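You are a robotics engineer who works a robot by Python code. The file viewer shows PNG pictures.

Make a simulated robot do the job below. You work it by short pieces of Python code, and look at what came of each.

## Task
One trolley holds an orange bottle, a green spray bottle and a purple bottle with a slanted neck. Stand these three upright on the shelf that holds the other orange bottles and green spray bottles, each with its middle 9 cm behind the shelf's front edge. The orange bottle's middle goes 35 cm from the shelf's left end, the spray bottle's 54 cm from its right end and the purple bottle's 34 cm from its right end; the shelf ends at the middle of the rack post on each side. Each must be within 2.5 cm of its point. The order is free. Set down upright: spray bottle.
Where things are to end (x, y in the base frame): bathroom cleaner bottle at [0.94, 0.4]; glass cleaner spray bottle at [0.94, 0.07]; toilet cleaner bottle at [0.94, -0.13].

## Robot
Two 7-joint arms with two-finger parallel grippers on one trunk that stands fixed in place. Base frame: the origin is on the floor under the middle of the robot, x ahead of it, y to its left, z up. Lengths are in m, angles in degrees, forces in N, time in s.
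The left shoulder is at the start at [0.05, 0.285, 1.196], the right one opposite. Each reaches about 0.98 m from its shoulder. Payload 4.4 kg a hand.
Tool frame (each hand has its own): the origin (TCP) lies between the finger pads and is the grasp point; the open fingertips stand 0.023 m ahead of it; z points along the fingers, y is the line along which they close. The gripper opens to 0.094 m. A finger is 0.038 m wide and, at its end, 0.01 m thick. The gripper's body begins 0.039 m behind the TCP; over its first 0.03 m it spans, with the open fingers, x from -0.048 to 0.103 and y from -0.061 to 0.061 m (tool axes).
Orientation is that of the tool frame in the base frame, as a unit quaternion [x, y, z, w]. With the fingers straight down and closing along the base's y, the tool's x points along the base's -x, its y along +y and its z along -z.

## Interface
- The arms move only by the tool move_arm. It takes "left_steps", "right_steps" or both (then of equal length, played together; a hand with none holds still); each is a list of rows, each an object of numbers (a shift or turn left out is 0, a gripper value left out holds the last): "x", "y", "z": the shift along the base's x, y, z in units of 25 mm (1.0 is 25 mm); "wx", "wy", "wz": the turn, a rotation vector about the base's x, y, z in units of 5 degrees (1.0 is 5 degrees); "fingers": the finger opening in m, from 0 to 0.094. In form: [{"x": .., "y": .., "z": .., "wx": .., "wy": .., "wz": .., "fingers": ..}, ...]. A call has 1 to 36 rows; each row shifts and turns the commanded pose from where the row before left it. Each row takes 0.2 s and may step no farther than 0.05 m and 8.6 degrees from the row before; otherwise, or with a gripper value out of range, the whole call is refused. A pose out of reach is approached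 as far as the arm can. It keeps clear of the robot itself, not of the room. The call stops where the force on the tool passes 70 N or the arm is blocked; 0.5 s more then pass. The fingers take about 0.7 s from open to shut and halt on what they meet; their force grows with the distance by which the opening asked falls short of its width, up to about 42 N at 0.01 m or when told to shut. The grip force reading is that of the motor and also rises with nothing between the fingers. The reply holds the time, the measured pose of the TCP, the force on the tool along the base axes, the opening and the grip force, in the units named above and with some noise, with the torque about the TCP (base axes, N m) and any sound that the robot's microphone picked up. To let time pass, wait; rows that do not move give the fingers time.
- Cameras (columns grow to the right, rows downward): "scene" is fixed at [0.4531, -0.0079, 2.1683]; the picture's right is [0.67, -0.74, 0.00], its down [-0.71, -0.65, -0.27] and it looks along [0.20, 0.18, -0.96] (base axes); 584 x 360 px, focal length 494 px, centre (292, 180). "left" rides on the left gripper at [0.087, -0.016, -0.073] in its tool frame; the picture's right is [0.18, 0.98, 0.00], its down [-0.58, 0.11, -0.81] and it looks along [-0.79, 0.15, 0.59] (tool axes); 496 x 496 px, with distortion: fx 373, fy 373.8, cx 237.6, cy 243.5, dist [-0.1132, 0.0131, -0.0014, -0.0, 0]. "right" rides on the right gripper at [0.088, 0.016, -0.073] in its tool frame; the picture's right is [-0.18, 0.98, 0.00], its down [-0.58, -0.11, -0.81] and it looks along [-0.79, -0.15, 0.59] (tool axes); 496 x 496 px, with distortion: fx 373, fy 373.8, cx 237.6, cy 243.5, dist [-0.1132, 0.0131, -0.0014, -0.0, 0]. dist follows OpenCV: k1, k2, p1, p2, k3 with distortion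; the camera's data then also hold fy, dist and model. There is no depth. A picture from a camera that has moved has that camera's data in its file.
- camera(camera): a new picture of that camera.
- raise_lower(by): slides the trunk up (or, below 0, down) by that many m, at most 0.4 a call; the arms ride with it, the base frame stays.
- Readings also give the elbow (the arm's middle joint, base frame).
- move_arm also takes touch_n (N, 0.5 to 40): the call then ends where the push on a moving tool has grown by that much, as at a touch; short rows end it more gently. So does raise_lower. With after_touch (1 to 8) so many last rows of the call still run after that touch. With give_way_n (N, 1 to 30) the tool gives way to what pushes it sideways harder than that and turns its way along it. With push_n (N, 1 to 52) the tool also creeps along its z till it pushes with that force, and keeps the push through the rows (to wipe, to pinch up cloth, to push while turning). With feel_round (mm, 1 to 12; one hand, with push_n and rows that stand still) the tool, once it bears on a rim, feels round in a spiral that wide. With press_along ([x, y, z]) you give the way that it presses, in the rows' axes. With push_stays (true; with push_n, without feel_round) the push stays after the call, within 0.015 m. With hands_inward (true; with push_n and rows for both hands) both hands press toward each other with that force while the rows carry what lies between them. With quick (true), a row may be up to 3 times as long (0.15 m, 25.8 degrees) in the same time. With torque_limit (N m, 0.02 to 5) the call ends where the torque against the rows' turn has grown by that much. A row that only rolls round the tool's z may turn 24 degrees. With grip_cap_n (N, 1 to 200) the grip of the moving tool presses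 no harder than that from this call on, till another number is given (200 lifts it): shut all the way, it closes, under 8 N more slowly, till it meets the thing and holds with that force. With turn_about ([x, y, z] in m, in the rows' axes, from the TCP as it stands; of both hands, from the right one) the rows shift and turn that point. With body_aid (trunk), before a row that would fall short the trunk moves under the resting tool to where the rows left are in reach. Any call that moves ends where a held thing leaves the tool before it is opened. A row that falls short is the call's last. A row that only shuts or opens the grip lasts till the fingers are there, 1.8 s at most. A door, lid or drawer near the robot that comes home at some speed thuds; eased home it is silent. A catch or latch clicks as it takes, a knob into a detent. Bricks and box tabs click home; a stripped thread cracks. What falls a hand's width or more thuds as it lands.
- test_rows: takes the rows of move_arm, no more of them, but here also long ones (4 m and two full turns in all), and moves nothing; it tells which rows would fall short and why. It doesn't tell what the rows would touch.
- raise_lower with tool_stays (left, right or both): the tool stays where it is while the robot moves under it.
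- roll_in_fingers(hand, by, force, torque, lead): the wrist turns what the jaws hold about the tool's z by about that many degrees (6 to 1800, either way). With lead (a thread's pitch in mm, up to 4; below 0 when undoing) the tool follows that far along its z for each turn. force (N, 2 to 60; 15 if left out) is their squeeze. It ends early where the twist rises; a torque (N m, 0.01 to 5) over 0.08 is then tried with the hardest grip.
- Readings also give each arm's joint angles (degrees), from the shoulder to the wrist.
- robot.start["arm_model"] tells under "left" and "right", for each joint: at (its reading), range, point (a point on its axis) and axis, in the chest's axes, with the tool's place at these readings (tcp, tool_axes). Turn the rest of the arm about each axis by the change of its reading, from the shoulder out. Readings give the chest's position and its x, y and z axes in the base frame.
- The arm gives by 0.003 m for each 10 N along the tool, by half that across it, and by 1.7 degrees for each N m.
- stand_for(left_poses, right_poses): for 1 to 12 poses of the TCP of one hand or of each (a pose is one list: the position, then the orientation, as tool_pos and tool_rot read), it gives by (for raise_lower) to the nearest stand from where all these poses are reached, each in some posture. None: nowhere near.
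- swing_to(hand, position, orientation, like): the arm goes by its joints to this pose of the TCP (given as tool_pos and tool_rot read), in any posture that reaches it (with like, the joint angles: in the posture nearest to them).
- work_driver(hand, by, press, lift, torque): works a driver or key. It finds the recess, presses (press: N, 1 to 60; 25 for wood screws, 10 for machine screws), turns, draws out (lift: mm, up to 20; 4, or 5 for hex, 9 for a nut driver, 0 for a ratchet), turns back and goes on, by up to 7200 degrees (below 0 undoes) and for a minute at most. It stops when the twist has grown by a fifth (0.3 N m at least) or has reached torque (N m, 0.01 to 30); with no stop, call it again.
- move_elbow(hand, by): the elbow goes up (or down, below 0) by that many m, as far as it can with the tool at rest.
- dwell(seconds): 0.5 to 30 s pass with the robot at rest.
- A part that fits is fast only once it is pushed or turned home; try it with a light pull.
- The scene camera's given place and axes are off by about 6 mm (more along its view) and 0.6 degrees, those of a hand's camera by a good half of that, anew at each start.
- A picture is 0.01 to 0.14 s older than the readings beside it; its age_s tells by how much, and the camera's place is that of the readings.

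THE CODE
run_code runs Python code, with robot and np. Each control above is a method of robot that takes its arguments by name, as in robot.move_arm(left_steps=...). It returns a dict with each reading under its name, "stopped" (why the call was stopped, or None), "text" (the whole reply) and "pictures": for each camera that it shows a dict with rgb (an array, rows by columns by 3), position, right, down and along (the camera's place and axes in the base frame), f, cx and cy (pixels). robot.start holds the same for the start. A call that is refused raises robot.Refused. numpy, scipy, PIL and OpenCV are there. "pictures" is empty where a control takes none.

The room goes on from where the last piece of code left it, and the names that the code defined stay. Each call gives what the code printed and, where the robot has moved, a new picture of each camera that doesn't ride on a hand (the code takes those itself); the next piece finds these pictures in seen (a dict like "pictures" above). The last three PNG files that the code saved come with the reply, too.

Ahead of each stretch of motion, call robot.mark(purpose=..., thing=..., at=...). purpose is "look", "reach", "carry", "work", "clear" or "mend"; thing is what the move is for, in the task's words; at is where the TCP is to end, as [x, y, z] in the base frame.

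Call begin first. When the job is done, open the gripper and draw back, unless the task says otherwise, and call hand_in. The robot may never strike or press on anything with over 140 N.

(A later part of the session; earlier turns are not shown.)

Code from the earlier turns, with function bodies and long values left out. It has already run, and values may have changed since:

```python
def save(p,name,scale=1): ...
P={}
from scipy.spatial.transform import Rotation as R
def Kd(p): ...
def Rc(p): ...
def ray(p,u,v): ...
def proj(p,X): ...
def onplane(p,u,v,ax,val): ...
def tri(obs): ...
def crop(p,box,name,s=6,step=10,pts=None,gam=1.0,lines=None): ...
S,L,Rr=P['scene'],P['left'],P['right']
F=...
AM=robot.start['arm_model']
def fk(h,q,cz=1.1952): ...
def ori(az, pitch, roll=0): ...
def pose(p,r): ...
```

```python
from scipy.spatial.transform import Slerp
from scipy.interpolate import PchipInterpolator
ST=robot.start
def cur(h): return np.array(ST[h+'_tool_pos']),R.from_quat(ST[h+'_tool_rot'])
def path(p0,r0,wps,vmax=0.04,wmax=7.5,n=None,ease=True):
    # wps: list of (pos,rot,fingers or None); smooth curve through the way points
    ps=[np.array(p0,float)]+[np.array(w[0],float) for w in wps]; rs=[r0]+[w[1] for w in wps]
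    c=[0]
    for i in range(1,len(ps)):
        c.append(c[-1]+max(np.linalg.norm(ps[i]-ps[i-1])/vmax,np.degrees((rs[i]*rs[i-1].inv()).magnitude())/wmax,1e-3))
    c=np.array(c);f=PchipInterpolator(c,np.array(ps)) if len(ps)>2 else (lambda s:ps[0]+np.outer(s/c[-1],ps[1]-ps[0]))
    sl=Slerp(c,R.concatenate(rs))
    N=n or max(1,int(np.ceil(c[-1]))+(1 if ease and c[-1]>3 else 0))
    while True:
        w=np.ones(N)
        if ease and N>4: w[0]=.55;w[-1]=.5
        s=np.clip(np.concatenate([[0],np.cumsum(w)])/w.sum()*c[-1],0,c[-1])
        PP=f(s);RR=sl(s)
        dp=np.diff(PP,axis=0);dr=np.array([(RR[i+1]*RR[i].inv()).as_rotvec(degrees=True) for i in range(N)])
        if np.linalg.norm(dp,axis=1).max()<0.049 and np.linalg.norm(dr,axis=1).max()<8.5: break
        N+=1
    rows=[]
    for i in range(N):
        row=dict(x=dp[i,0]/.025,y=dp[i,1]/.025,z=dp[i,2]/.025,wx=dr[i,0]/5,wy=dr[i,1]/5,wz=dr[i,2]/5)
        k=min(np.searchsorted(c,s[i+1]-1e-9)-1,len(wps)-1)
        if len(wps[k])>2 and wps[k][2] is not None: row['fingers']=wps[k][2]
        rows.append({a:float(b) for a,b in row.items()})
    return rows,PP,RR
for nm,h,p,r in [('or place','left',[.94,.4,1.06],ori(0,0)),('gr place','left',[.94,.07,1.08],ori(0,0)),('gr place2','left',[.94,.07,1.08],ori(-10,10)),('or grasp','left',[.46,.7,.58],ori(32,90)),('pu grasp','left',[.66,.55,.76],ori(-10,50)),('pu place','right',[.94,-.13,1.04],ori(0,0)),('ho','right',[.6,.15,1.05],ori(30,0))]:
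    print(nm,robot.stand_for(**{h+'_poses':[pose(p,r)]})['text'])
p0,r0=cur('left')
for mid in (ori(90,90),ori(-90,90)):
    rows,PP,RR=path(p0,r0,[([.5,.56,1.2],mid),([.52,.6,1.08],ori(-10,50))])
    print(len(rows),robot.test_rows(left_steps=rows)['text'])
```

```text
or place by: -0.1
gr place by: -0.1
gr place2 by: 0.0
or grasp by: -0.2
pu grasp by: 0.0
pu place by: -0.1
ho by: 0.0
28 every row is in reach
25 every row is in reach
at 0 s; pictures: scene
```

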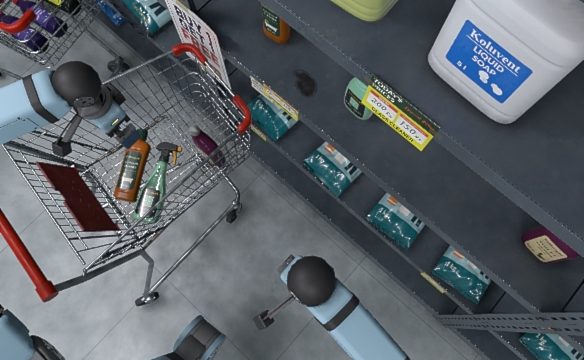

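```python
from scipy.optimize import least_squares
def ik(h,p,r,q0,cz=1.1952,w=0.002):
    lo,hi=np.array(AM[h]['range']).T
    Rm=r.as_matrix()
    def f(q):
        t,Q,_=fk(h,q,cz)
        return np.concatenate([(t-p)*10,R.from_matrix(Q@Rm.T).as_rotvec()*2,np.radians(q-q0)*w])
    s=least_squares(f,np.clip(q0,lo+1.1,hi-1.1),bounds=(lo+1,hi-1),x_scale=30)
    return s.x,np.linalg.norm(s.fun[:6])
def track(h,PP,RR,q0,cz=1.1952,show=3):
    q=np.array(q0,float)
    for i in range(len(PP)):
        q,e=ik(h,PP[i],RR[i],q,cz,0.02)
        if i%show==0 or i==len(PP)-1: print(i,PP[i].round(2),q.round(0),round(e,3),fk(h,q,cz)[2][3].round(2))
    return q
q0=np.array(ST['left_joint angles'])
for mid in (ori(90,90),ori(-90,90)):
    rows,PP,RR=path(p0,r0,[([.5,.56,1.2],mid),([.52,.6,1.08],ori(-10,50)),([.66,.55,.76],ori(-10,50)),([.6,.55,1.1],ori(-10,50)),([.6,.2,1.15],ori(-30,50)),([.5,.65,1.0],ori(32,90)),([.46,.7,.58],ori(32,90)),([.46,.7,1.05],ori(32,90)),([.7,.4,1.08],ori(0,0)),([.94,.4,1.06],ori(0,0))])
    track('left',PP,RR,q0,show=7);print()
```

```text
0 [0.49 0.51 1.25] [-13. 118.  23. 104. 119. -91.  23.] 0.0 [0.11 0.65 1.39]
7 [0.49 0.54 1.23] [-16. 114.  27. 102. 114. -94. -19.] 0.0 [0.12 0.67 1.36]
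14 [0.5  0.56 1.2 ] [-20. 110.  29. 101. 110. -94. -63.] 0.0 [0.12 0.68 1.33]
21 [0.5  0.58 1.17] [ -17.  100.   29.  108.   92.  -87. -101.] 0.0 [0.09 0.7  1.27]
28 [0.51 0.6  1.12] [ -16.   84.   30.  112.   77.  -76. -145.] 0.0 [0.06 0.7  1.15]
35 [0.55 0.59 1.01] [ -65.   89.   56.  108.   80.  -42. -170.] 0.0 [0.06 0.71 1.19]
42 [0.66 0.55 0.76] [-65. 140.  -0.  91. -59. -13.  11.] 0.694 [0.35 0.55 1.31]
49 [0.62 0.55 0.96] [-43. 132.  -2. 100. -73.  -0.  18.] 0.0 [0.26 0.6  1.39]
56 [0.6  0.5  1.12] [-20. 127.   2. 109. -67.  22.   9.] 0.0 [0.16 0.62 1.43]
63 [0.6  0.21 1.15] [-36. 146.  32. 117. -89.  24.  49.] 0.0 [0.27 0.51 1.47]
70 [0.57 0.35 1.12] [-31. 133.  24. 116. -75.  41.  44.] 0.0 [0.21 0.59 1.44]
77 [0.51 0.62 1.03] [-21. 114.   0. 100. -70.  60.  35.] 0.0 [0.13 0.67 1.35]
84 [0.48 0.68 0.82] [-57. 113.   9.  87. -69.  43.  34.] 0.0 [0.2  0.67 1.27]
91 [0.46 0.7  0.58] [-65. 111.  -0.  91. -75.  15.  37.] 1.558 [0.19 0.68 1.24]
98 [0.46 0.7  0.77] [-64. 120.   2.  83. -52.  31.  22.] 0.0 [0.25 0.65 1.27]
105 [0.46 0.7  1.04] [-17. 129. -22.  95. -46.  52.  20.] 0.0 [0.15 0.62 1.44]
112 [0.51 0.6  1.07] [-10. 132. -22. 116. -98.  16.  67.] 0.001 [0.12 0.6  1.46]
119 [0.65 0.42 1.08] [ -65.  113.   53.  116. -163.   46.   95.] 0.319 [0.21 0.67 1.26]
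126 [0.85 0.4  1.07] [ -65.  146.   37.   80. -163.   35.  118.] 0.698 [0.38 0.51 1.33]
129 [0.94 0.4  1.06] [ -65.  146.   36.   72. -163.   22.  116.] 1.023 [0.38 0.51 1.33]

0 [0.49 0.51 1.25] [-13. 118.  23. 104. 119. -91.  23.] 0.0 [0.11 0.65 1.39]
7 [0.49 0.53 1.23] [-10. 120.  16. 102. 120. -87.  59.] 0.0 [0.11 0.65 1.4 ]
14 [0.5  0.56 1.2 ] [-10. 123.   8. 101. 122. -81.  98.] 0.0 [0.11 0.63 1.42]
21 [0.51 0.58 1.16] [ -1. 116.  -4. 103. 123. -63. 130.] 0.0 [0.07 0.66 1.38]
28 [0.52 0.6  1.1 ] [  4. 117. -22. 110. 118. -29. 167.] 0.0 [0.06 0.66 1.38]
35 [0.6  0.57 0.88] [-53. 127.   2.  97. 128.   5. 171.] 0.0 [0.27 0.62 1.33]
42 [0.65 0.55 0.79] [-65. 138.   4.  91. 138.  11. 171.] 0.448 [0.34 0.57 1.31]
49 [0.6  0.55 1.08] [-24. 133.  -7. 105. 135. -11. 171.] 0.0 [0.18 0.6  1.44]
56 [0.6  0.36 1.14] [-24. 146.   5. 115. 145. -10. 171.] 0.115 [0.21 0.52 1.51]
63 [0.6  0.22 1.15] [-32. 146.  22. 114. 151. -16. 171.] 0.547 [0.25 0.51 1.49]
70 [0.54 0.48 1.09] [-22. 146. -11. 110. 163. -27. 171.] 0.297 [0.2  0.52 1.51]
77 [0.49 0.66 0.97] [-36. 140. -24.  94. 163. -37. 171.] 0.428 [0.25 0.56 1.44]
84 [0.47 0.69 0.69] [-65. 124.  -8.  87. 163. -15. 171.] 0.726 [0.27 0.63 1.28]
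91 [0.46 0.7  0.61] [-65. 116.  -6.  89. 156. -11. 171.] 1.342 [0.22 0.66 1.25]
98 [0.46 0.7  0.91] [-41. 135. -25.  92. 163. -32. 171.] 0.251 [0.25 0.59 1.4 ]
105 [0.47 0.69 1.06] [-20. 143. -33. 102. 163. -31. 171.] 0.156 [0.18 0.55 1.5 ]
112 [0.56 0.51 1.07] [-25. 146. -16. 121. 163.  25. 171.] 0.118 [0.21 0.52 1.5 ]
119 [0.72 0.4  1.08] [-52. 146.  12. 105. 160.  60. 159.] 0.0 [0.34 0.52 1.39]
126 [0.94 0.4  1.06] [-65. 146.  30.  74. 158.  28. 155.] 0.872 [0.38 0.51 1.33]
at 0 s; pictures: none, as the robot has not moved
```

```python
def longrows(p0,r0,wps):
    rows=[];p,r=np.array(p0),r0
    for w in wps:
        dp=(np.array(w[0])-p)/.025;dr=(w[1]*r.inv()).as_rotvec(degrees=True)/5
        rows.append(dict(zip(['x','y','z','wx','wy','wz'],map(float,list(dp)+list(dr)))));p,r=np.array(w[0]),w[1]
    return rows
def sols(h,p,r,cz=1.1952,n=60,seed=0):
    lo,hi=np.array(AM[h]['range']).T;g=np.random.default_rng(seed);out=[]
    for i in range(n):
        q,e=ik(h,np.array(p),r,g.uniform(lo,hi),cz,1e-4)
        if e<.003: out.append((fk(h,q,cz)[2][3],q))
    out.sort(key=lambda a:a[0][2])
    return out
for nm,p,r in [('look',[.52,.6,1.08],ori(-10,50)),('pu',[.66,.55,.76],ori(-10,50)),('or',[.46,.7,.58],ori(32,90)),('place',[.94,.4,1.06],ori(0,0))]:
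    print(nm);o=sols('left',p,r,n=30)
    for e,q in o[::max(1,len(o)//8)]: print('  ',e.round(2),q.round(0))
for mid in (ori(90,90),ori(-90,90)):
    W=[([.5,.56,1.2],mid),([.52,.6,1.08],ori(-10,50)),([.66,.55,.76],ori(-10,50)),([.6,.55,1.1],ori(-10,50)),([.6,.2,1.15],ori(-30,50)),([.5,.65,1.0],ori(32,90)),([.46,.7,.58],ori(32,90)),([.46,.7,1.05],ori(32,90)),([.7,.4,1.08],ori(0,0)),([.94,.4,1.06],ori(0,0))]
    print(robot.test_rows(left_steps=longrows(p0,r0,W))['text'])
```

```text
look
   [0.21 0.51 0.88] [  24.   31.   32.  111. -136.  111.  -20.]
   [0.04 0.69 1.1 ] [ -17.   75.   29.  111. -102.   66.    4.]
   [0.04 0.7  1.11] [ -22.   77.   32.  111. -101.   64.    5.]
   [0.03 0.7  1.16] [-45.  82.  50. 111. -97.  57.   6.]
   [0.03 0.7  1.2 ] [ 88.  96. -87. 111. -94.  51.   7.]
   [0.03 0.69 1.29] [ 19. 105. -29. 111. -84.  37.   7.]
   [0.08 0.64 1.42] [ -3. 123. -24. 111. 123. -17. 171.]
   [0.36 0.33 1.48] [ 134.    4.  128.  111.   98.   58. -123.]
   [0.32 0.38 1.51] [ 142.   11.  135.  111.   92.   48. -124.]
pu
   [0.18 0.45 0.83] [  17.   22.   13.   79. -144.   65.  -29.]
   [0.16 0.51 0.86] [  15.   33.    0.   79. -136.   58.  -19.]
   [0.16 0.6  0.93] [  19.   49.  -23.   79. -125.   45.   -5.]
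   [0.16 0.61 0.95] [  21.   51.  -28.   79. -123.   42.   -3.]
   [0.19 0.64 1.03] [  38.   61.  -60.   79.   64.  -30. -171.]
   [0.21 0.65 1.06] [  49.   63.  -77.   79. -114.   24.   14.]
   [0.24 0.65 1.11] [  68.   63. -104.   79. -113.   16.   25.]
   [0.47 0.27 1.14] [ 84.  -4. 129.  79. -43. -59.  64.]
   [0.29 0.63 1.17] [  88.   57. -136.   79. -133.    6.   59.]
   [0.47 0.34 1.2 ] [  93.    6.  146.   79.  127.   48. -128.]
or
   [0.23 0.38 0.83] [ 25.  11.  58.  57. -15. -80. 157.]
   [0.12 0.51 0.85] [   9.   32.   14.   57. -151.   77.    4.]
   [0.12 0.53 0.86] [   8.   36.    6.   57. -144.   75.    8.]
   [0.11 0.58 0.91] [   9.   46.  -13.   57. -128.   68.   16.]
   [0.11 0.59 0.91] [   9.   47.  -16.   57.   54.  -66. -163.]
   [0.12 0.61 0.93] [  11.   51.  -26.   57. -119.   63.   20.]
   [0.13 0.62 0.96] [  16.   56.  -39.   57.   69.  -58. -158.]
   [0.4  0.39 0.99] [ 62.  13. 127.  57. -79. -51. 129.]
   [0.2  0.65 1.04] [ 45.  62. -96.  57. -82.  41.  25.]
   [0.41 0.45 1.05] [ 70.  21. 146.  57.  79.  40. -51.]
   [0.28 0.62 1.09] [  70.   54. -146.   57.  -42.   27.   11.]
place
   [0.39 0.36 0.96] [  53.   10.   -1.   54. -154.   18.  -18.]
   [0.39 0.38 0.97] [  53.   14.   -9.   54. -159.   16.   -5.]
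   [0.39 0.41 0.98] [  54.   18.  -17.   54.   15.  -15. -171.]
   [0.39 0.46 1.01] [  59.   27.  -39.   54.   -6.  -14. -128.]
   [0.39 0.48 1.03] [  62.   29.  -47.   54.  -13.  -15. -114.]
   [0.39 0.49 1.04] [ 64.  31. -53.  54. 163.  15.  75.]
   [0.39 0.5  1.09] [ 71.  34. -72.  54. -26. -18. -80.]
   [0.45 0.18 1.12] [  80.  -17.   91.   54. -163.   38. -105.]
   [0.41 0.51 1.17] [  86.   34. -105.   54.  149.   24.  131.]
   [0.42 0.49 1.2 ] [  93.   32. -120.   54.  -30.  -27.  -37.]
every row is in reach
left hand would fall short: row 5, 6, 7, 9 (row 5: joint 6, 7 at its end (1 is at the shoulder); short by 0.166 m and 10.0 degrees; another posture of the arm reaches the last pose; with body_aid the robot looks for a place from which the rows are in reach)
at 0 s; pictures: scene
```

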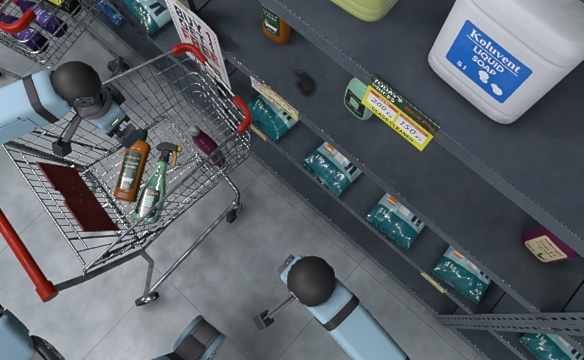

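```python
print('floor corner',tri([(S,166,116),(L,354,20)]))
ax=np.array([np.cos(np.radians(-9.6)),np.sin(np.radians(-9.6)),0]);lat=np.array([-ax[1],ax[0],0]);C0=np.array([.7546,.602,0])
def tc(X): return np.array([(X-C0)@ax,(X-C0)@lat,X[2]])
for z in (.45,.5,.55,.6):
    print(z,[tc(onplane(S,*q,2,z)).round(3) for q in [(166,116),(86,167),(220,171),(139,241),(143,249)]])
for z in (.83,.86,.89):
    print(z,[tc(onplane(S,*q,2,z)).round(3) for q in [(85,272),(3,145),(36,163),(76,166),(82,230),(119,229)]])
for z in (.9,.95,1.0,1.05):
    print(z,[tc(onplane(S,*q,2,z)).round(3) for q in [(47,292),(0,213),(55,287)]])
print('wheels',tc(onplane(S,147,299,2,.05)),tc(onplane(S,231,215,2,.05)),tc(onplane(S,118,66,2,.05)))
crop(S,(0,120,180,320),'a.png',7,gam=.8)
```

```text
floor corner (array([0.6646, 0.7881, 0.5322]), [0.0001, 0.0001])
0.45 [array([-0.116,  0.21 ,  0.45 ]), array([-0.457,  0.225,  0.45 ]), array([-0.084, -0.089,  0.45 ]), array([-0.456, -0.12 ,  0.45 ]), array([-0.46 , -0.152,  0.45 ])]
0.5 [array([-0.118,  0.185,  0.5  ]), array([-0.449,  0.199,  0.5  ]), array([-0.087, -0.105,  0.5  ]), array([-0.448, -0.136,  0.5  ]), array([-0.452, -0.166,  0.5  ])]
0.55 [array([-0.121,  0.16 ,  0.55 ]), array([-0.442,  0.174,  0.55 ]), array([-0.09 , -0.122,  0.55 ]), array([-0.44 , -0.151,  0.55 ]), array([-0.445, -0.181,  0.55 ])]
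0.6 [array([-0.123,  0.134,  0.6  ]), array([-0.434,  0.148,  0.6  ]), array([-0.094, -0.138,  0.6  ]), array([-0.433, -0.166,  0.6  ]), array([-0.437, -0.196,  0.6  ])]
0.83 [array([-0.557, -0.218,  0.83 ]), array([-0.551,  0.235,  0.83 ]), array([-0.504,  0.129,  0.83 ]), array([-0.42 ,  0.051,  0.83 ]), array([-0.504, -0.116,  0.83 ]), array([-0.423, -0.176,  0.83 ])]
0.86 [array([-0.549, -0.227,  0.86 ]), array([-0.543,  0.215,  0.86 ]), array([-0.497,  0.111,  0.86 ]), array([-0.415,  0.035,  0.86 ]), array([-0.497, -0.128,  0.86 ]), array([-0.418, -0.187,  0.86 ])]
0.89 [array([-0.541, -0.237,  0.89 ]), array([-0.535,  0.195,  0.89 ]), array([-0.49 ,  0.094,  0.89 ]), array([-0.41,  0.02,  0.89]), array([-0.49, -0.14,  0.89]), array([-0.412, -0.198,  0.89 ])]
0.9 [array([-0.639, -0.224,  0.9  ]), array([-0.632,  0.027,  0.9  ]), array([-0.617, -0.225,  0.9  ])]
0.95 [array([-0.622, -0.241,  0.95 ]), array([-0.615,  0.   ,  0.95 ]), array([-0.601, -0.242,  0.95 ])]
1.0 [array([-0.604, -0.257,  1.   ]), array([-0.597, -0.026,  1.   ]), array([-0.584, -0.259,  1.   ])]
1.05 [array([-0.587, -0.274,  1.05 ]), array([-0.58 , -0.053,  1.05 ]), array([-0.567, -0.276,  1.05 ])]
wheels [-0.6244 -0.2197  0.05  ] [-0.1381 -0.1497  0.05  ] [-0.1316  0.7628  0.05  ]
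at 0 s; pictures: a.png
```

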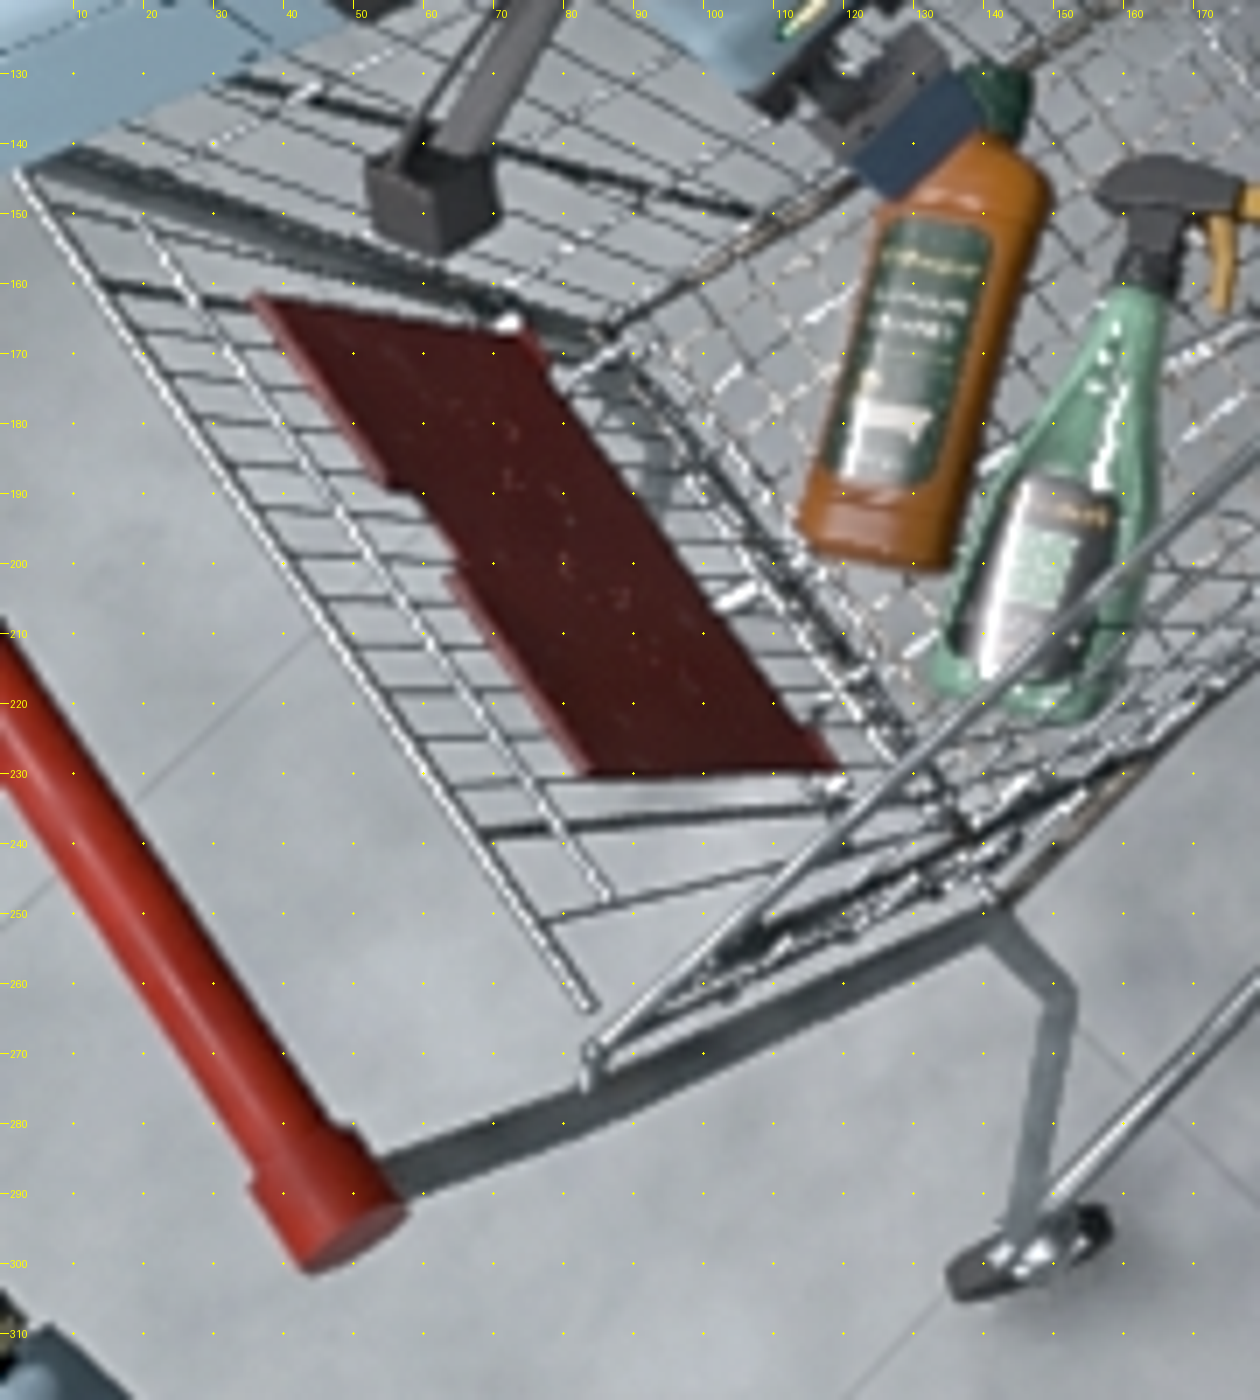

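```python
def tw(a,l,z): return C0+ax*a+lat*l+np.array([0,0,z])
def seg(a,b,n=25): return np.linspace(a,b,n)
HANDLE=seg(tw(-.61,-.26,.99),tw(-.61,.26,.99),40)
RIM=np.concatenate([seg(tw(-.55,s*.222,.86),tw(0,s*.162,.86)) for s in(1,-1)]+[seg(tw(-.55,-.22,.86),tw(-.55,.22,.86)),seg(tw(.05,-.13,.86),tw(.05,.13,.86))]+[seg(tw(-.55,s*.235,.86),tw(-.6,s*.25,.99),6) for s in(1,-1)])
def dseg(Pn,a,b):
    t=np.clip((Pn-a)@(b-a)/((b-a)@(b-a)),0,1);return np.linalg.norm(Pn-a-np.outer(t,b-a),axis=1).min()
def clr(h,q,cz):
    t,Q,p=fk(h,q,cz)
    return [round(min(dseg(O,p[1],p[3]),dseg(O,p[3],p[5]),dseg(O,p[5],t)),3) for O in (HANDLE,RIM)]
for cz in (1.195,1.235):
  for nm,p,r in [('pu',[.66,.56,.74],ori(-10,55)),('or',[.46,.72,.56],ori(32,90)),('gr',[.46,.61,.56],ori(30,90))]:
    print(nm,cz);o=[a for a in sols('left',p,r,cz,n=40) if a[0][2]>.93 and a[0][1]>.45]
    for e,q in o[::max(1,len(o)//6)]: print('  ',e.round(2),q.round(0),clr('left',q,cz))
```

```text
pu 1.195
   [0.17 0.59 0.93] [  22.   48.  -25.   75. -124.   48.   -8.] [np.float64(0.023), np.float64(0.046)]
   [0.17 0.59 0.94] [  22.   49.  -27.   75. -123.   47.   -7.] [np.float64(0.024), np.float64(0.05)]
   [0.23 0.65 1.07] [  53.   62.  -82.   75.   73.  -27. -171.] [np.float64(0.111), np.float64(0.123)]
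   [0.23 0.65 1.07] [  53.   62.  -82.   75.   73.  -27. -171.] [np.float64(0.111), np.float64(0.123)]
   [0.23 0.65 1.07] [  54.   62.  -83.   75. -106.   26.    9.] [np.float64(0.114), np.float64(0.123)]
   [0.23 0.65 1.07] [  54.   62.  -84.   75. -106.   26.    9.] [np.float64(0.116), np.float64(0.123)]
   [0.24 0.65 1.09] [  60.   62.  -92.   75. -104.   24.   11.] [np.float64(0.132), np.float64(0.123)]
   [0.24 0.65 1.09] [  62.   62.  -95.   75. -104.   23.   12.] [np.float64(0.138), np.float64(0.123)]
   [0.24 0.65 1.1 ] [  64.   62.  -99.   75. -103.   22.   12.] [np.float64(0.144), np.float64(0.123)]
   [0.32 0.61 1.18] [  91.   52. -146.   75.  -86.    3.   19.] [np.float64(0.209), np.float64(0.123)]
   [0.32 0.61 1.18] [  91.   52. -146.   75.  -86.    3.   19.] [np.float64(0.209), np.float64(0.123)]
or 1.195
   [0.15 0.61 0.94] [  18.   52.  -37.   49.   68.  -57. -164.] [np.float64(0.002), np.float64(0.036)]
   [0.18 0.63 0.99] [  30.   58.  -67.   49.   87.  -48. -162.] [np.float64(0.034), np.float64(0.074)]
   [0.19 0.63 1.01] [ 37.  59. -82.  49. -84.  44.  18.] [np.float64(0.054), np.float64(0.091)]
   [0.39 0.45 1.01] [ 64.  22. 142.  49.  82.  43. -47.] [np.float64(0.176), np.float64(0.097)]
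   [0.39 0.46 1.02] [ 65.  23. 146.  49.  78.  41. -47.] [np.float64(0.177), np.float64(0.105)]
   [0.39 0.46 1.02] [ 65.  23. 146.  49.  78.  41. -47.] [np.float64(0.177), np.float64(0.105)]
   [0.39 0.46 1.02] [ 65.  23. 146.  49.  78.  41. -47.] [np.float64(0.177), np.float64(0.105)]
   [0.21 0.63 1.02] [ 44.  59. -96.  49. -75.  40.  17.] [np.float64(0.077), np.float64(0.107)]
   [0.29 0.61 1.07] [  65.   51. -146.   49.  -30.   28.    1.] [np.float64(0.149), np.float64(0.147)]
gr 1.195
   [0.14 0.63 0.97] [  20.   56.  -54.   67.   67.  -53. -144.] [np.float64(0.001), np.float64(0.051)]
   [0.17 0.64 1.  ] [  30.   59.  -72.   67.   75.  -47. -141.] [np.float64(0.031), np.float64(0.079)]
   [0.21 0.64 1.03] [ 44.  60. -95.  67. -96.  40.  41.] [np.float64(0.076), np.float64(0.112)]
   [0.21 0.64 1.03] [ 45.  60. -97.  67. -95.  39.  41.] [np.float64(0.078), np.float64(0.113)]
   [0.3  0.6  1.09] [  71.   51. -146.   67.  -62.   21.   34.] [np.float64(0.167), np.float64(0.146)]
   [0.3  0.6  1.09] [  71.   51. -146.   67.  -62.   21.   34.] [np.float64(0.167), np.float64(0.146)]
pu 1.235
   [0.18 0.58 0.96] [  21.   45.  -25.   70. -124.   45.  -11.] [np.float64(0.035), np.float64(0.064)]
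   [0.22 0.63 1.06] [  42.   57.  -68.   70. -109.   28.    3.] [np.float64(0.102), np.float64(0.123)]
   [0.24 0.63 1.09] [  52.   59.  -86.   70. -104.   22.    7.] [np.float64(0.14), np.float64(0.123)]
   [0.25 0.63 1.11] [  59.   58.  -96.   70.   78.  -19. -171.] [np.float64(0.161), np.float64(0.123)]
   [0.26 0.63 1.12] [  63.   58. -103.   70.  -99.   16.   11.] [np.float64(0.178), np.float64(0.123)]
   [0.33 0.6  1.19] [  85.   50. -144.   70.  140.   -1.  154.] [np.float64(0.236), np.float64(0.123)]
or 1.235
   [0.16 0.56 0.93] [  17.   41.  -16.   38. -128.   60.    6.] [np.float64(0.021), np.float64(0.038)]
   [0.17 0.58 0.96] [  20.   45.  -33.   38.   65.  -55. -171.] [np.float64(0.027), np.float64(0.056)]
   [0.17 0.58 0.96] [  20.   45.  -33.   38.   65.  -55. -171.] [np.float64(0.027), np.float64(0.056)]
   [0.36 0.46 1.01] [ 56.  23. 141.  38.  83.  44. -41.] [np.float64(0.176), np.float64(0.098)]
   [0.21 0.6  1.01] [ 34.  52. -78.  38. -82.  44.  11.] [np.float64(0.072), np.float64(0.102)]
   [0.36 0.47 1.02] [ 57.  24. 146.  38.  78.  42. -40.] [np.float64(0.177), np.float64(0.106)]
   [0.28 0.59 1.06] [  55.   47. -138.   38.  -27.   31.   -3.] [np.float64(0.151), np.float64(0.153)]
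gr 1.235
   [0.13 0.58 0.94] [  11.   45.  -32.   59. -125.   58.   27.] [np.float64(0.009), np.float64(0.031)]
   [0.15 0.6  0.97] [  18.   50.  -49.   59.   64.  -52. -149.] [np.float64(0.01), np.float64(0.058)]
   [0.16 0.61 0.99] [  23.   53.  -59.   59.   70.  -49. -147.] [np.float64(0.025), np.float64(0.073)]
   [0.22 0.62 1.04] [ 41.  55. -94.  59. -93.  38.  37.] [np.float64(0.091), np.float64(0.122)]
   [0.22 0.62 1.04] [ 42.  55. -96.  59. -92.  37.  37.] [np.float64(0.096), np.float64(0.125)]
   [0.31 0.58 1.09] [  65.   46. -146.   59.  -49.   20.   24.] [np.float64(0.186), np.float64(0.137)]
   [0.31 0.58 1.09] [  65.   46. -146.   59.  -49.   20.   24.] [np.float64(0.186), np.float64(0.137)]
at 0 s; pictures: none, as the robot has not moved
```

```python
def ik3(h,p,r,q0,q3,cz=1.1952):
    lo,hi=np.array(AM[h]['range']).T;Rm=r.as_matrix()
    def f(q):
        t,Q,_=fk(h,q,cz)
        return np.concatenate([(t-p)*10,R.from_matrix(Q@Rm.T).as_rotvec()*2,[np.radians(q[2]-q3)*.2],np.radians(q-q0)*1e-3])
    s=least_squares(f,np.clip(q0,lo+1.1,hi-1.1),bounds=(lo+1,hi-1),x_scale=30)
    return s.x,np.linalg.norm(s.fun[:6])
pl=np.array([.57,.60,1.03]);rl=ori(-10,58)
ql,e=ik3('left',pl,rl,np.array([90,70,-110,100,-95,40,10.]),-115);print(ql,e)
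for s in np.linspace(0,1,11):
    q=q0+(ql-q0)*s;t,Q,p=fk('left',q);print(round(s,1),t.round(2),Q[:,2].round(2),'elb',p[3].round(2),'wr',p[5].round(2),clr('left',q,1.195))
def campose(h,p,r):
    c=dict(P[h]);Q=r.as_matrix();Q0=R.from_quat(robot.start[h+'_tool_rot']).as_matrix();t0=np.array(robot.start[h+'_tool_pos'])
    c['position']=p+Q@Q0.T@(P[h]['position']-t0)
    for k in('right','down','along'): c[k]=Q@Q0.T@P[h][k]
    return c
KP=[[.655,.56,.79],[.665,.55,.54],[.36,.66,.56],[.575,.80,.56],[.35,.56,.56],[.59,.70,.56]]
print(proj(campose('left',pl,rl),KP))
```

```text
[ 110.0539   86.1623 -114.9994  102.0715  -93.4641   53.0407    6.9806] 2.152054392305394e-07
0.0 [0.49 0.51 1.25] [ 0.  0. -1.] elb [0.11 0.65 1.39] wr [0.49 0.51 1.41] [np.float64(0.263), np.float64(0.269)]
0.1 [0.51 0.61 1.25] [ 0.34  0.23 -0.91] elb [0.07 0.66 1.38] wr [0.46 0.57 1.4 ] [np.float64(0.261), np.float64(0.267)]
0.2 [0.53 0.69 1.27] [ 0.58  0.43 -0.69] elb [0.04 0.68 1.35] wr [0.43 0.62 1.38] [np.float64(0.258), np.float64(0.264)]
0.3 [0.54 0.74 1.28] [ 0.75  0.51 -0.41] elb [0.02 0.69 1.32] wr [0.41 0.66 1.35] [np.float64(0.253), np.float64(0.259)]
0.4 [0.55 0.75 1.28] [ 0.88  0.45 -0.16] elb [0.   0.69 1.29] wr [0.4  0.68 1.31] [np.float64(0.246), np.float64(0.252)]
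0.5 [0.56 0.73 1.27] [0.96 0.26 0.  ] elb [0.   0.7  1.25] wr [0.4  0.69 1.27] [np.float64(0.238), np.float64(0.243)]
0.6 [0.57 0.69 1.24] [ 1.   -0.    0.03] elb [0.01 0.7  1.23] wr [0.41 0.69 1.23] [np.float64(0.229), np.float64(0.234)]
0.7 [0.58 0.63 1.19] [ 0.96 -0.26 -0.1 ] elb [0.03 0.7  1.21] wr [0.43 0.68 1.2 ] [np.float64(0.216), np.float64(0.224)]
0.8 [0.59 0.59 1.13] [ 0.85 -0.41 -0.35] elb [0.05 0.71 1.2 ] wr [0.45 0.66 1.18] [np.float64(0.203), np.float64(0.217)]
0.9 [0.58 0.58 1.07] [ 0.68 -0.36 -0.64] elb [0.07 0.7  1.19] wr [0.47 0.64 1.17] [np.float64(0.2), np.float64(0.214)]
1.0 [0.57 0.6  1.03] [ 0.52 -0.09 -0.85] elb [0.1 0.7 1.2] wr [0.49 0.61 1.17] [np.float64(0.207), np.float64(0.215)]
[[255.0301  35.0261]
 [237.9565  52.5159]
 [176.787  251.9677]
 [ 71.2311 122.4636]
 [236.3029 254.2287]
 [137.9242 108.4973]]
at 0 s; pictures: none, as the robot has not moved
```

```python
pl=np.array([.56,.60,1.02]);rl=ori(-10,54)
ql,e=ik3('left',pl,rl,ql,-118);print(ql,e);print(proj(campose('left',pl,rl),KP))
def upd(r):
    global ST
    ST=r
    print('stopped',r['stopped'],'t',r['time'])
    for h in('left','right'):
        print(h,np.array(r[h+'_tool_pos']),np.array(r[h+'_tool_rot']),'F',r[h+'_contact_force'],'M',r[h+'_moment'],'w',r[h+'_grip_width'],r[h+'_grasp_force'],'\n   q',r[h+'_joint angles'],'elb',r[h+'_elbow'])
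    print('chest',r['chest position'],[l for l in r['text'].split('\n') if 'sound' in l or 'short' in l or 'heard' in l])
def cam(c): return robot.camera(camera=c)['pictures'][c]
robot.mark(purpose='reach',thing='purple bottle',at=[.655,.56,.76])
upd(robot.swing_to(hand='left',position=pl.tolist(),orientation=rl.as_quat().tolist(),like=ql.tolist()))
L1=cam('left');S1=cam('scene')
crop(L1,(0,0,496,330),'a.png',3,step=20,gam=.8)
```

```text
[ 111.4782   88.7995 -117.9999  104.4955  -95.689    47.8028    7.5789] 8.519964622748835e-08
[[252.3518  42.0195]
 [234.5047  69.0011]
 [173.6301 270.2249]
 [ 66.995  138.5054]
 [234.6558 272.1154]
 [134.4347 124.3809]]
stopped None t 7.0
left [0.5606 0.6003 1.0203] [ 0.947 -0.084  0.308  0.03 ] F [0.4, -0.4, 1.0] M [-0.03, -0.02, -0.01] w 0.094 0.0 
   q [57.6, 88.8, -64.4, 104.2, -96.3, 47.7, 7.1] elb [0.0804, 0.7036, 1.1968]
right [0.5104 0.0089 1.2144] [0. 1. 0. 0.] F [0.2, 0.3, -0.2] M [-0.02, -0.02, -0.01] w 0.0941 0.1 
   q [92.7, 12.9, -68.9, 97.0, -84.4, 111.2, -94.4] elb [0.4605, -0.361, 1.2317]
chest [0.0, 0.0, 1.2039] []
at 7 s; pictures: scene, a.png
```

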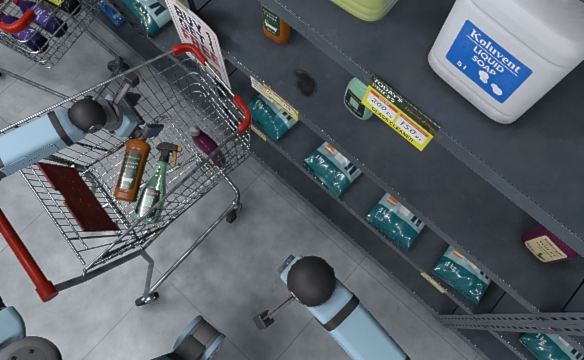

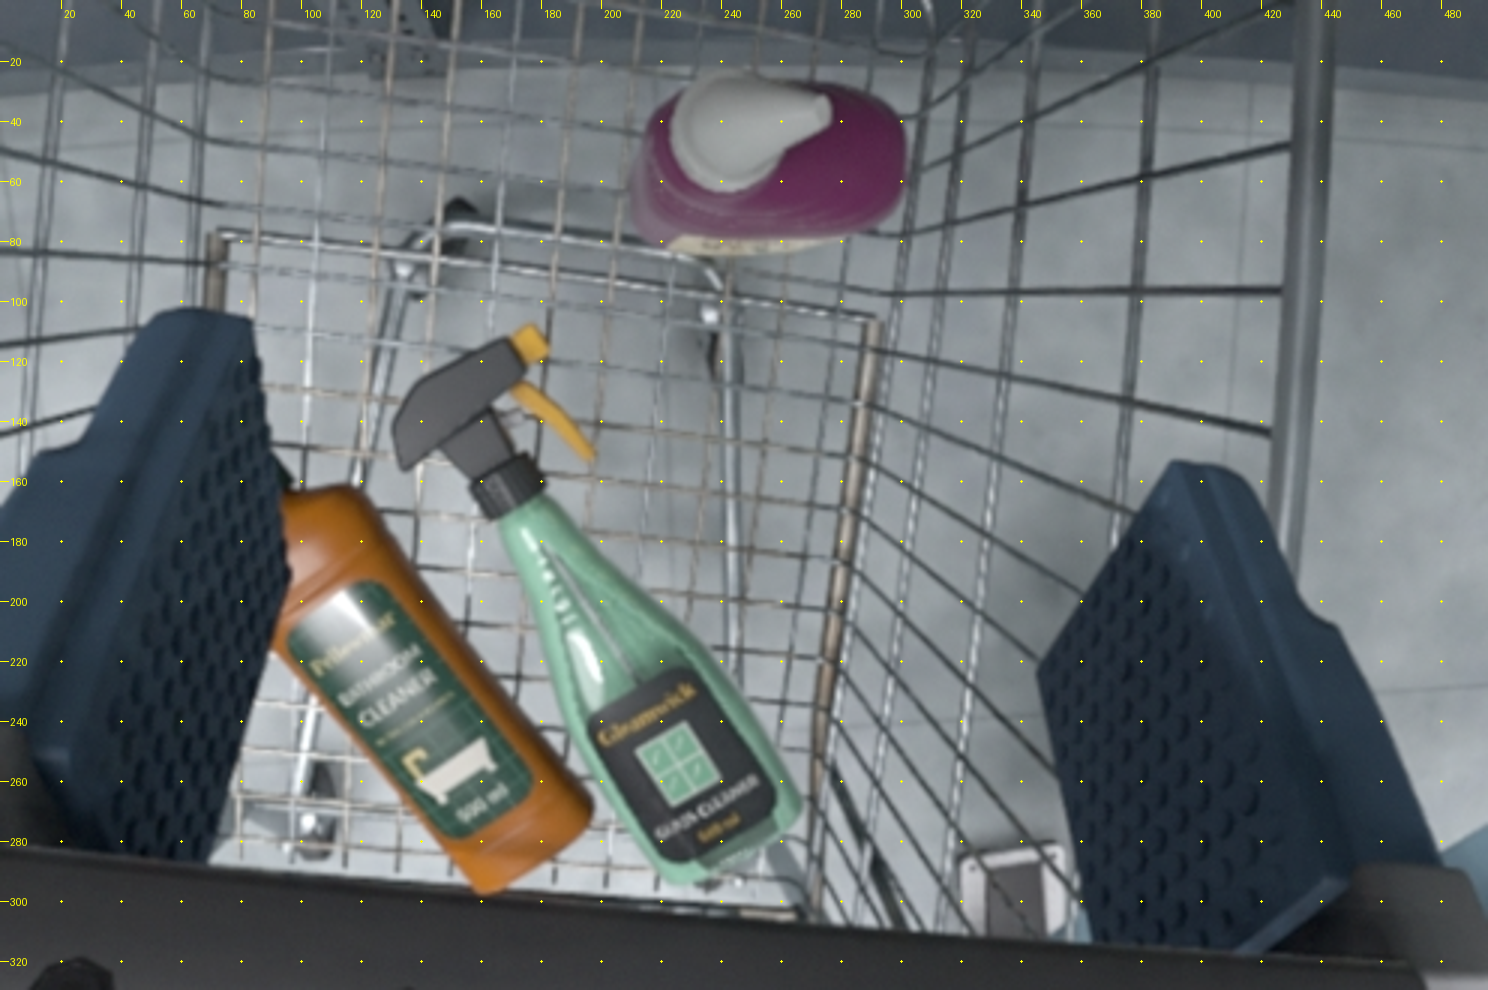

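```python
crop(L1,(195,5,325,115),'a.png',10,step=10,gam=.8)
crop(L1,(70,95,290,310),'b.png',6,step=10,gam=.8)
crop(S1,(105,115,235,230),'c.png',11,step=5,gam=.8)
```

```text
at 7 s; pictures: a.png, b.png, c.png
```

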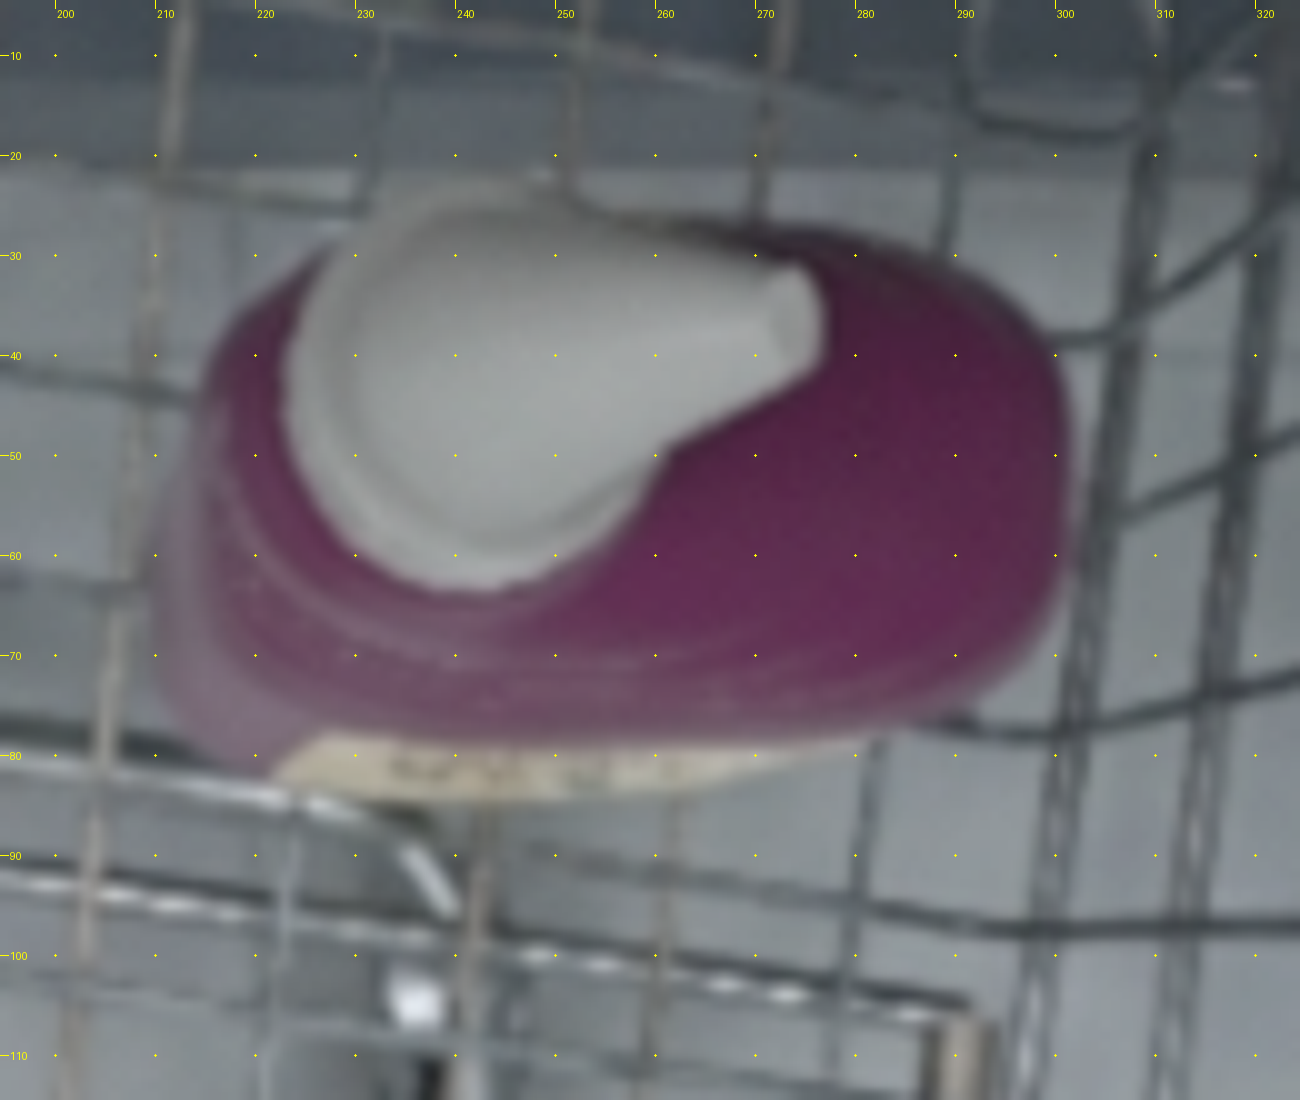

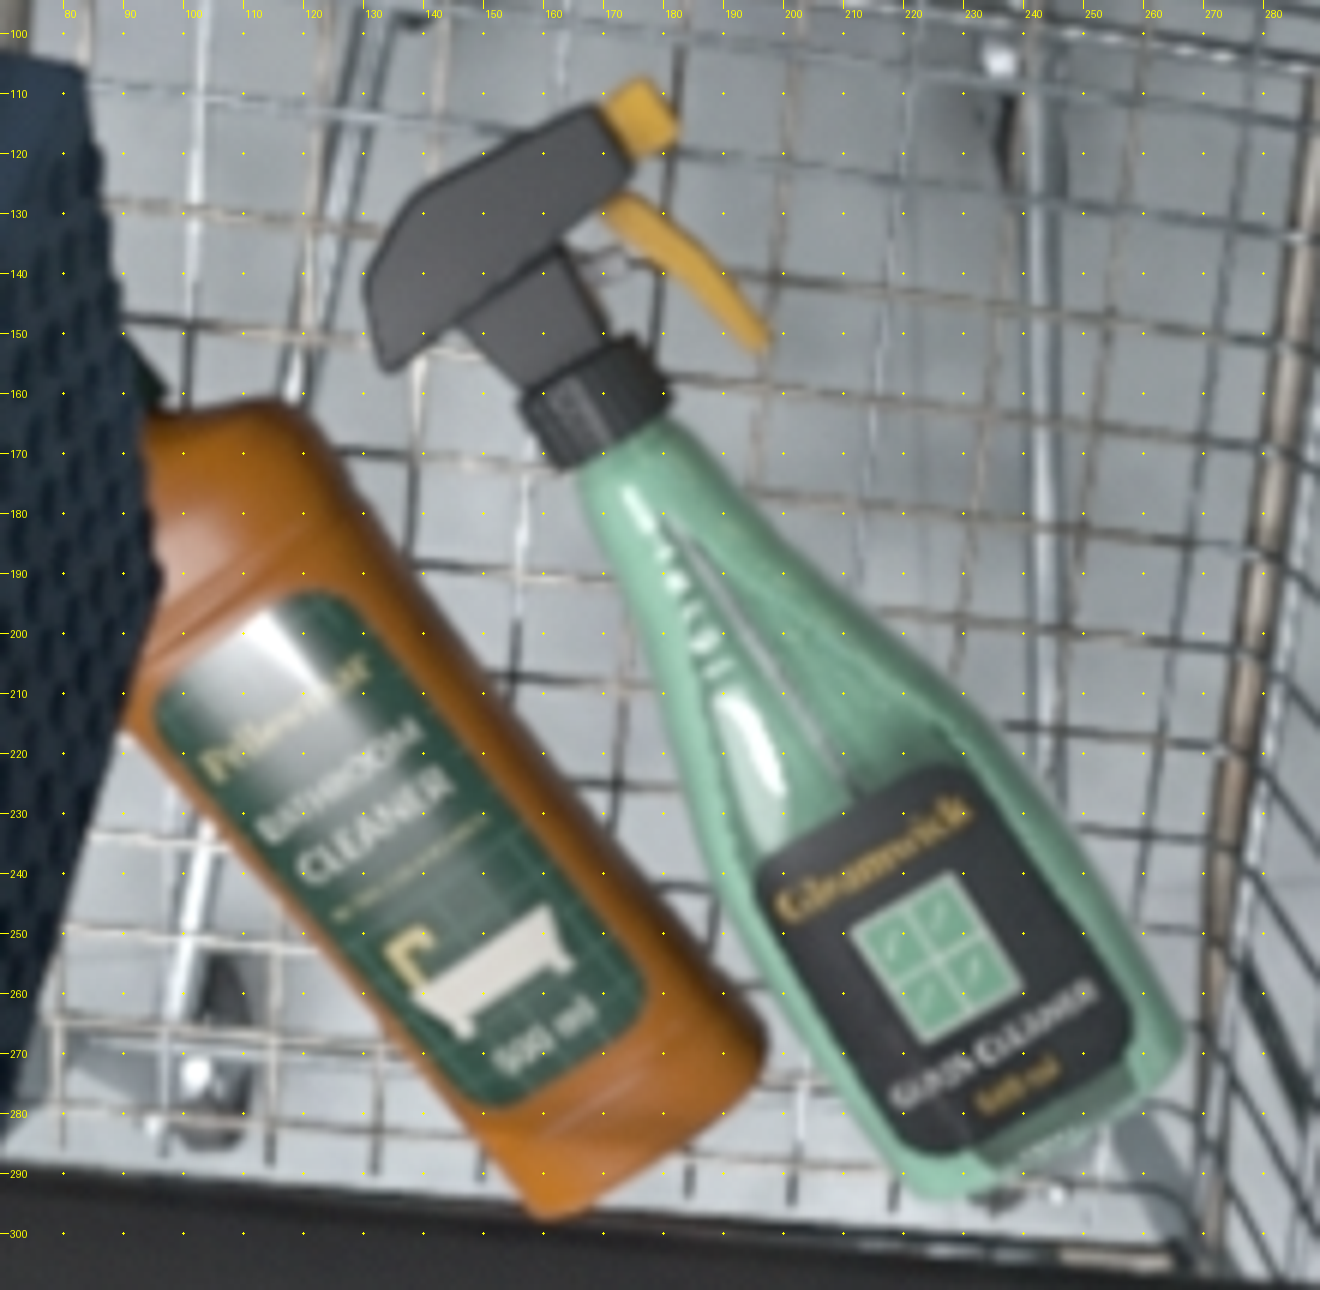

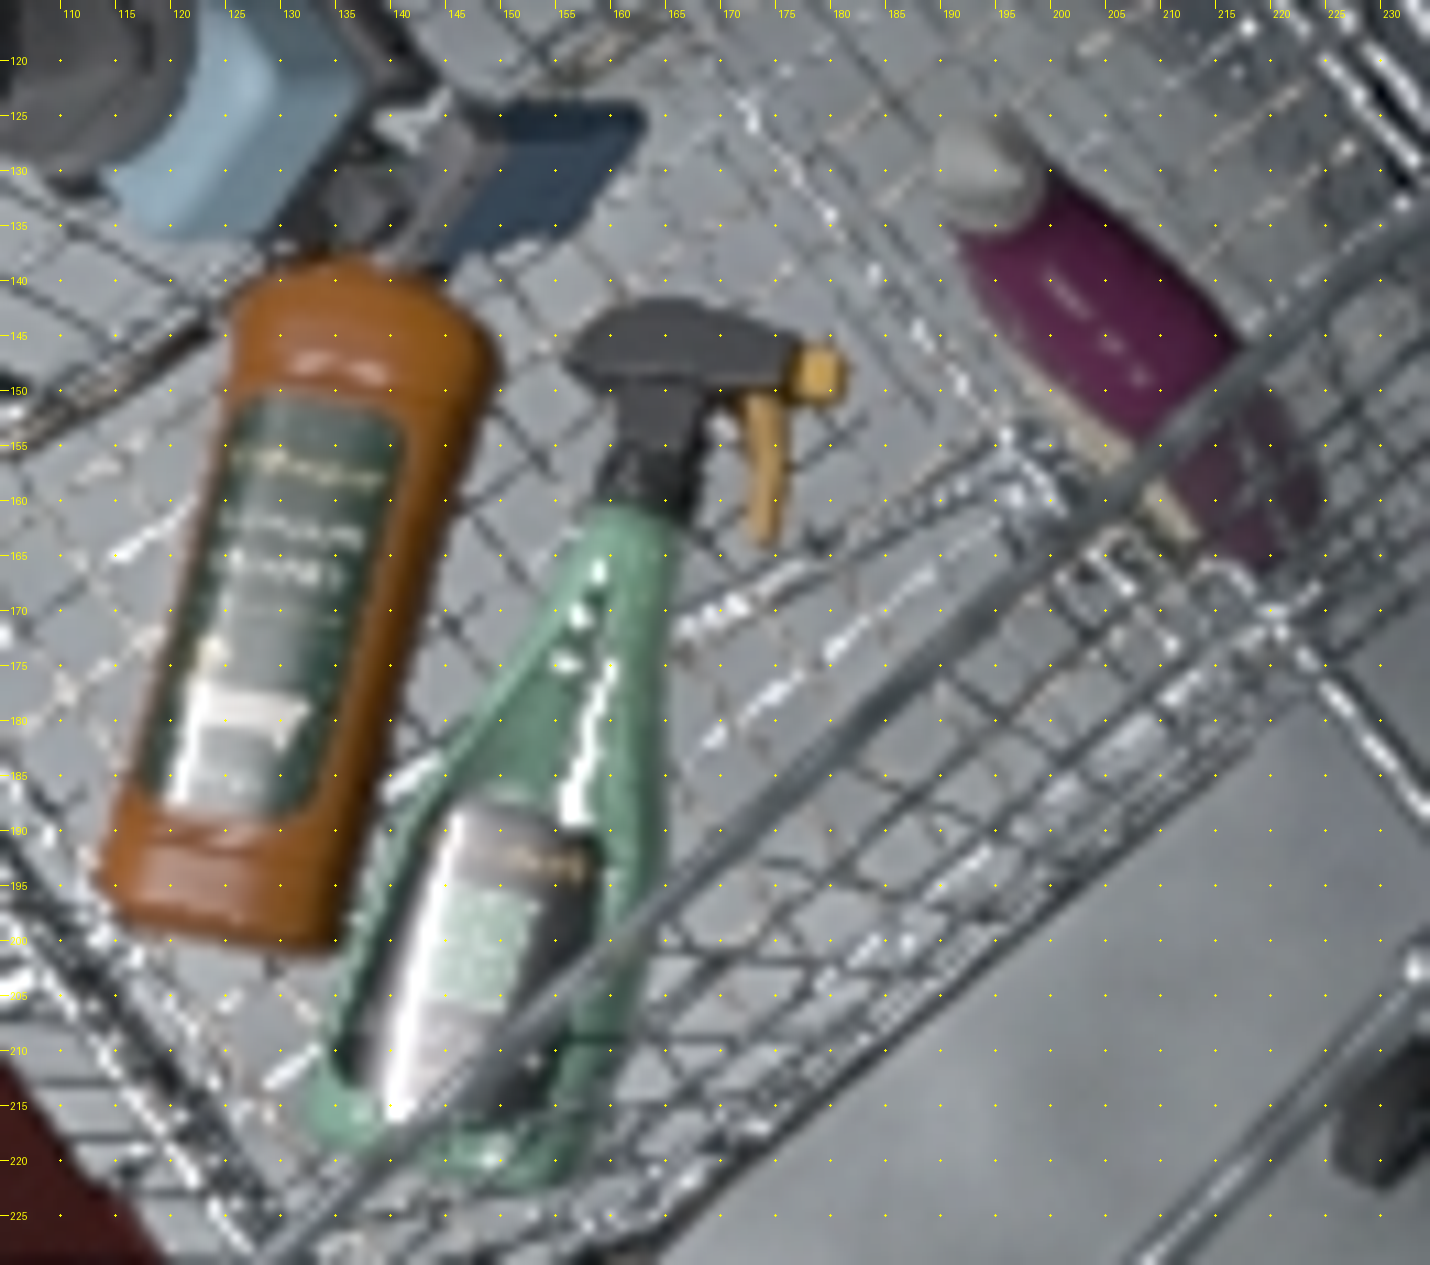

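```python
crop(L,(190,0,290,80),'a.png',12,step=5,gam=.8)
```

```text
at 7 s; pictures: a.png
```

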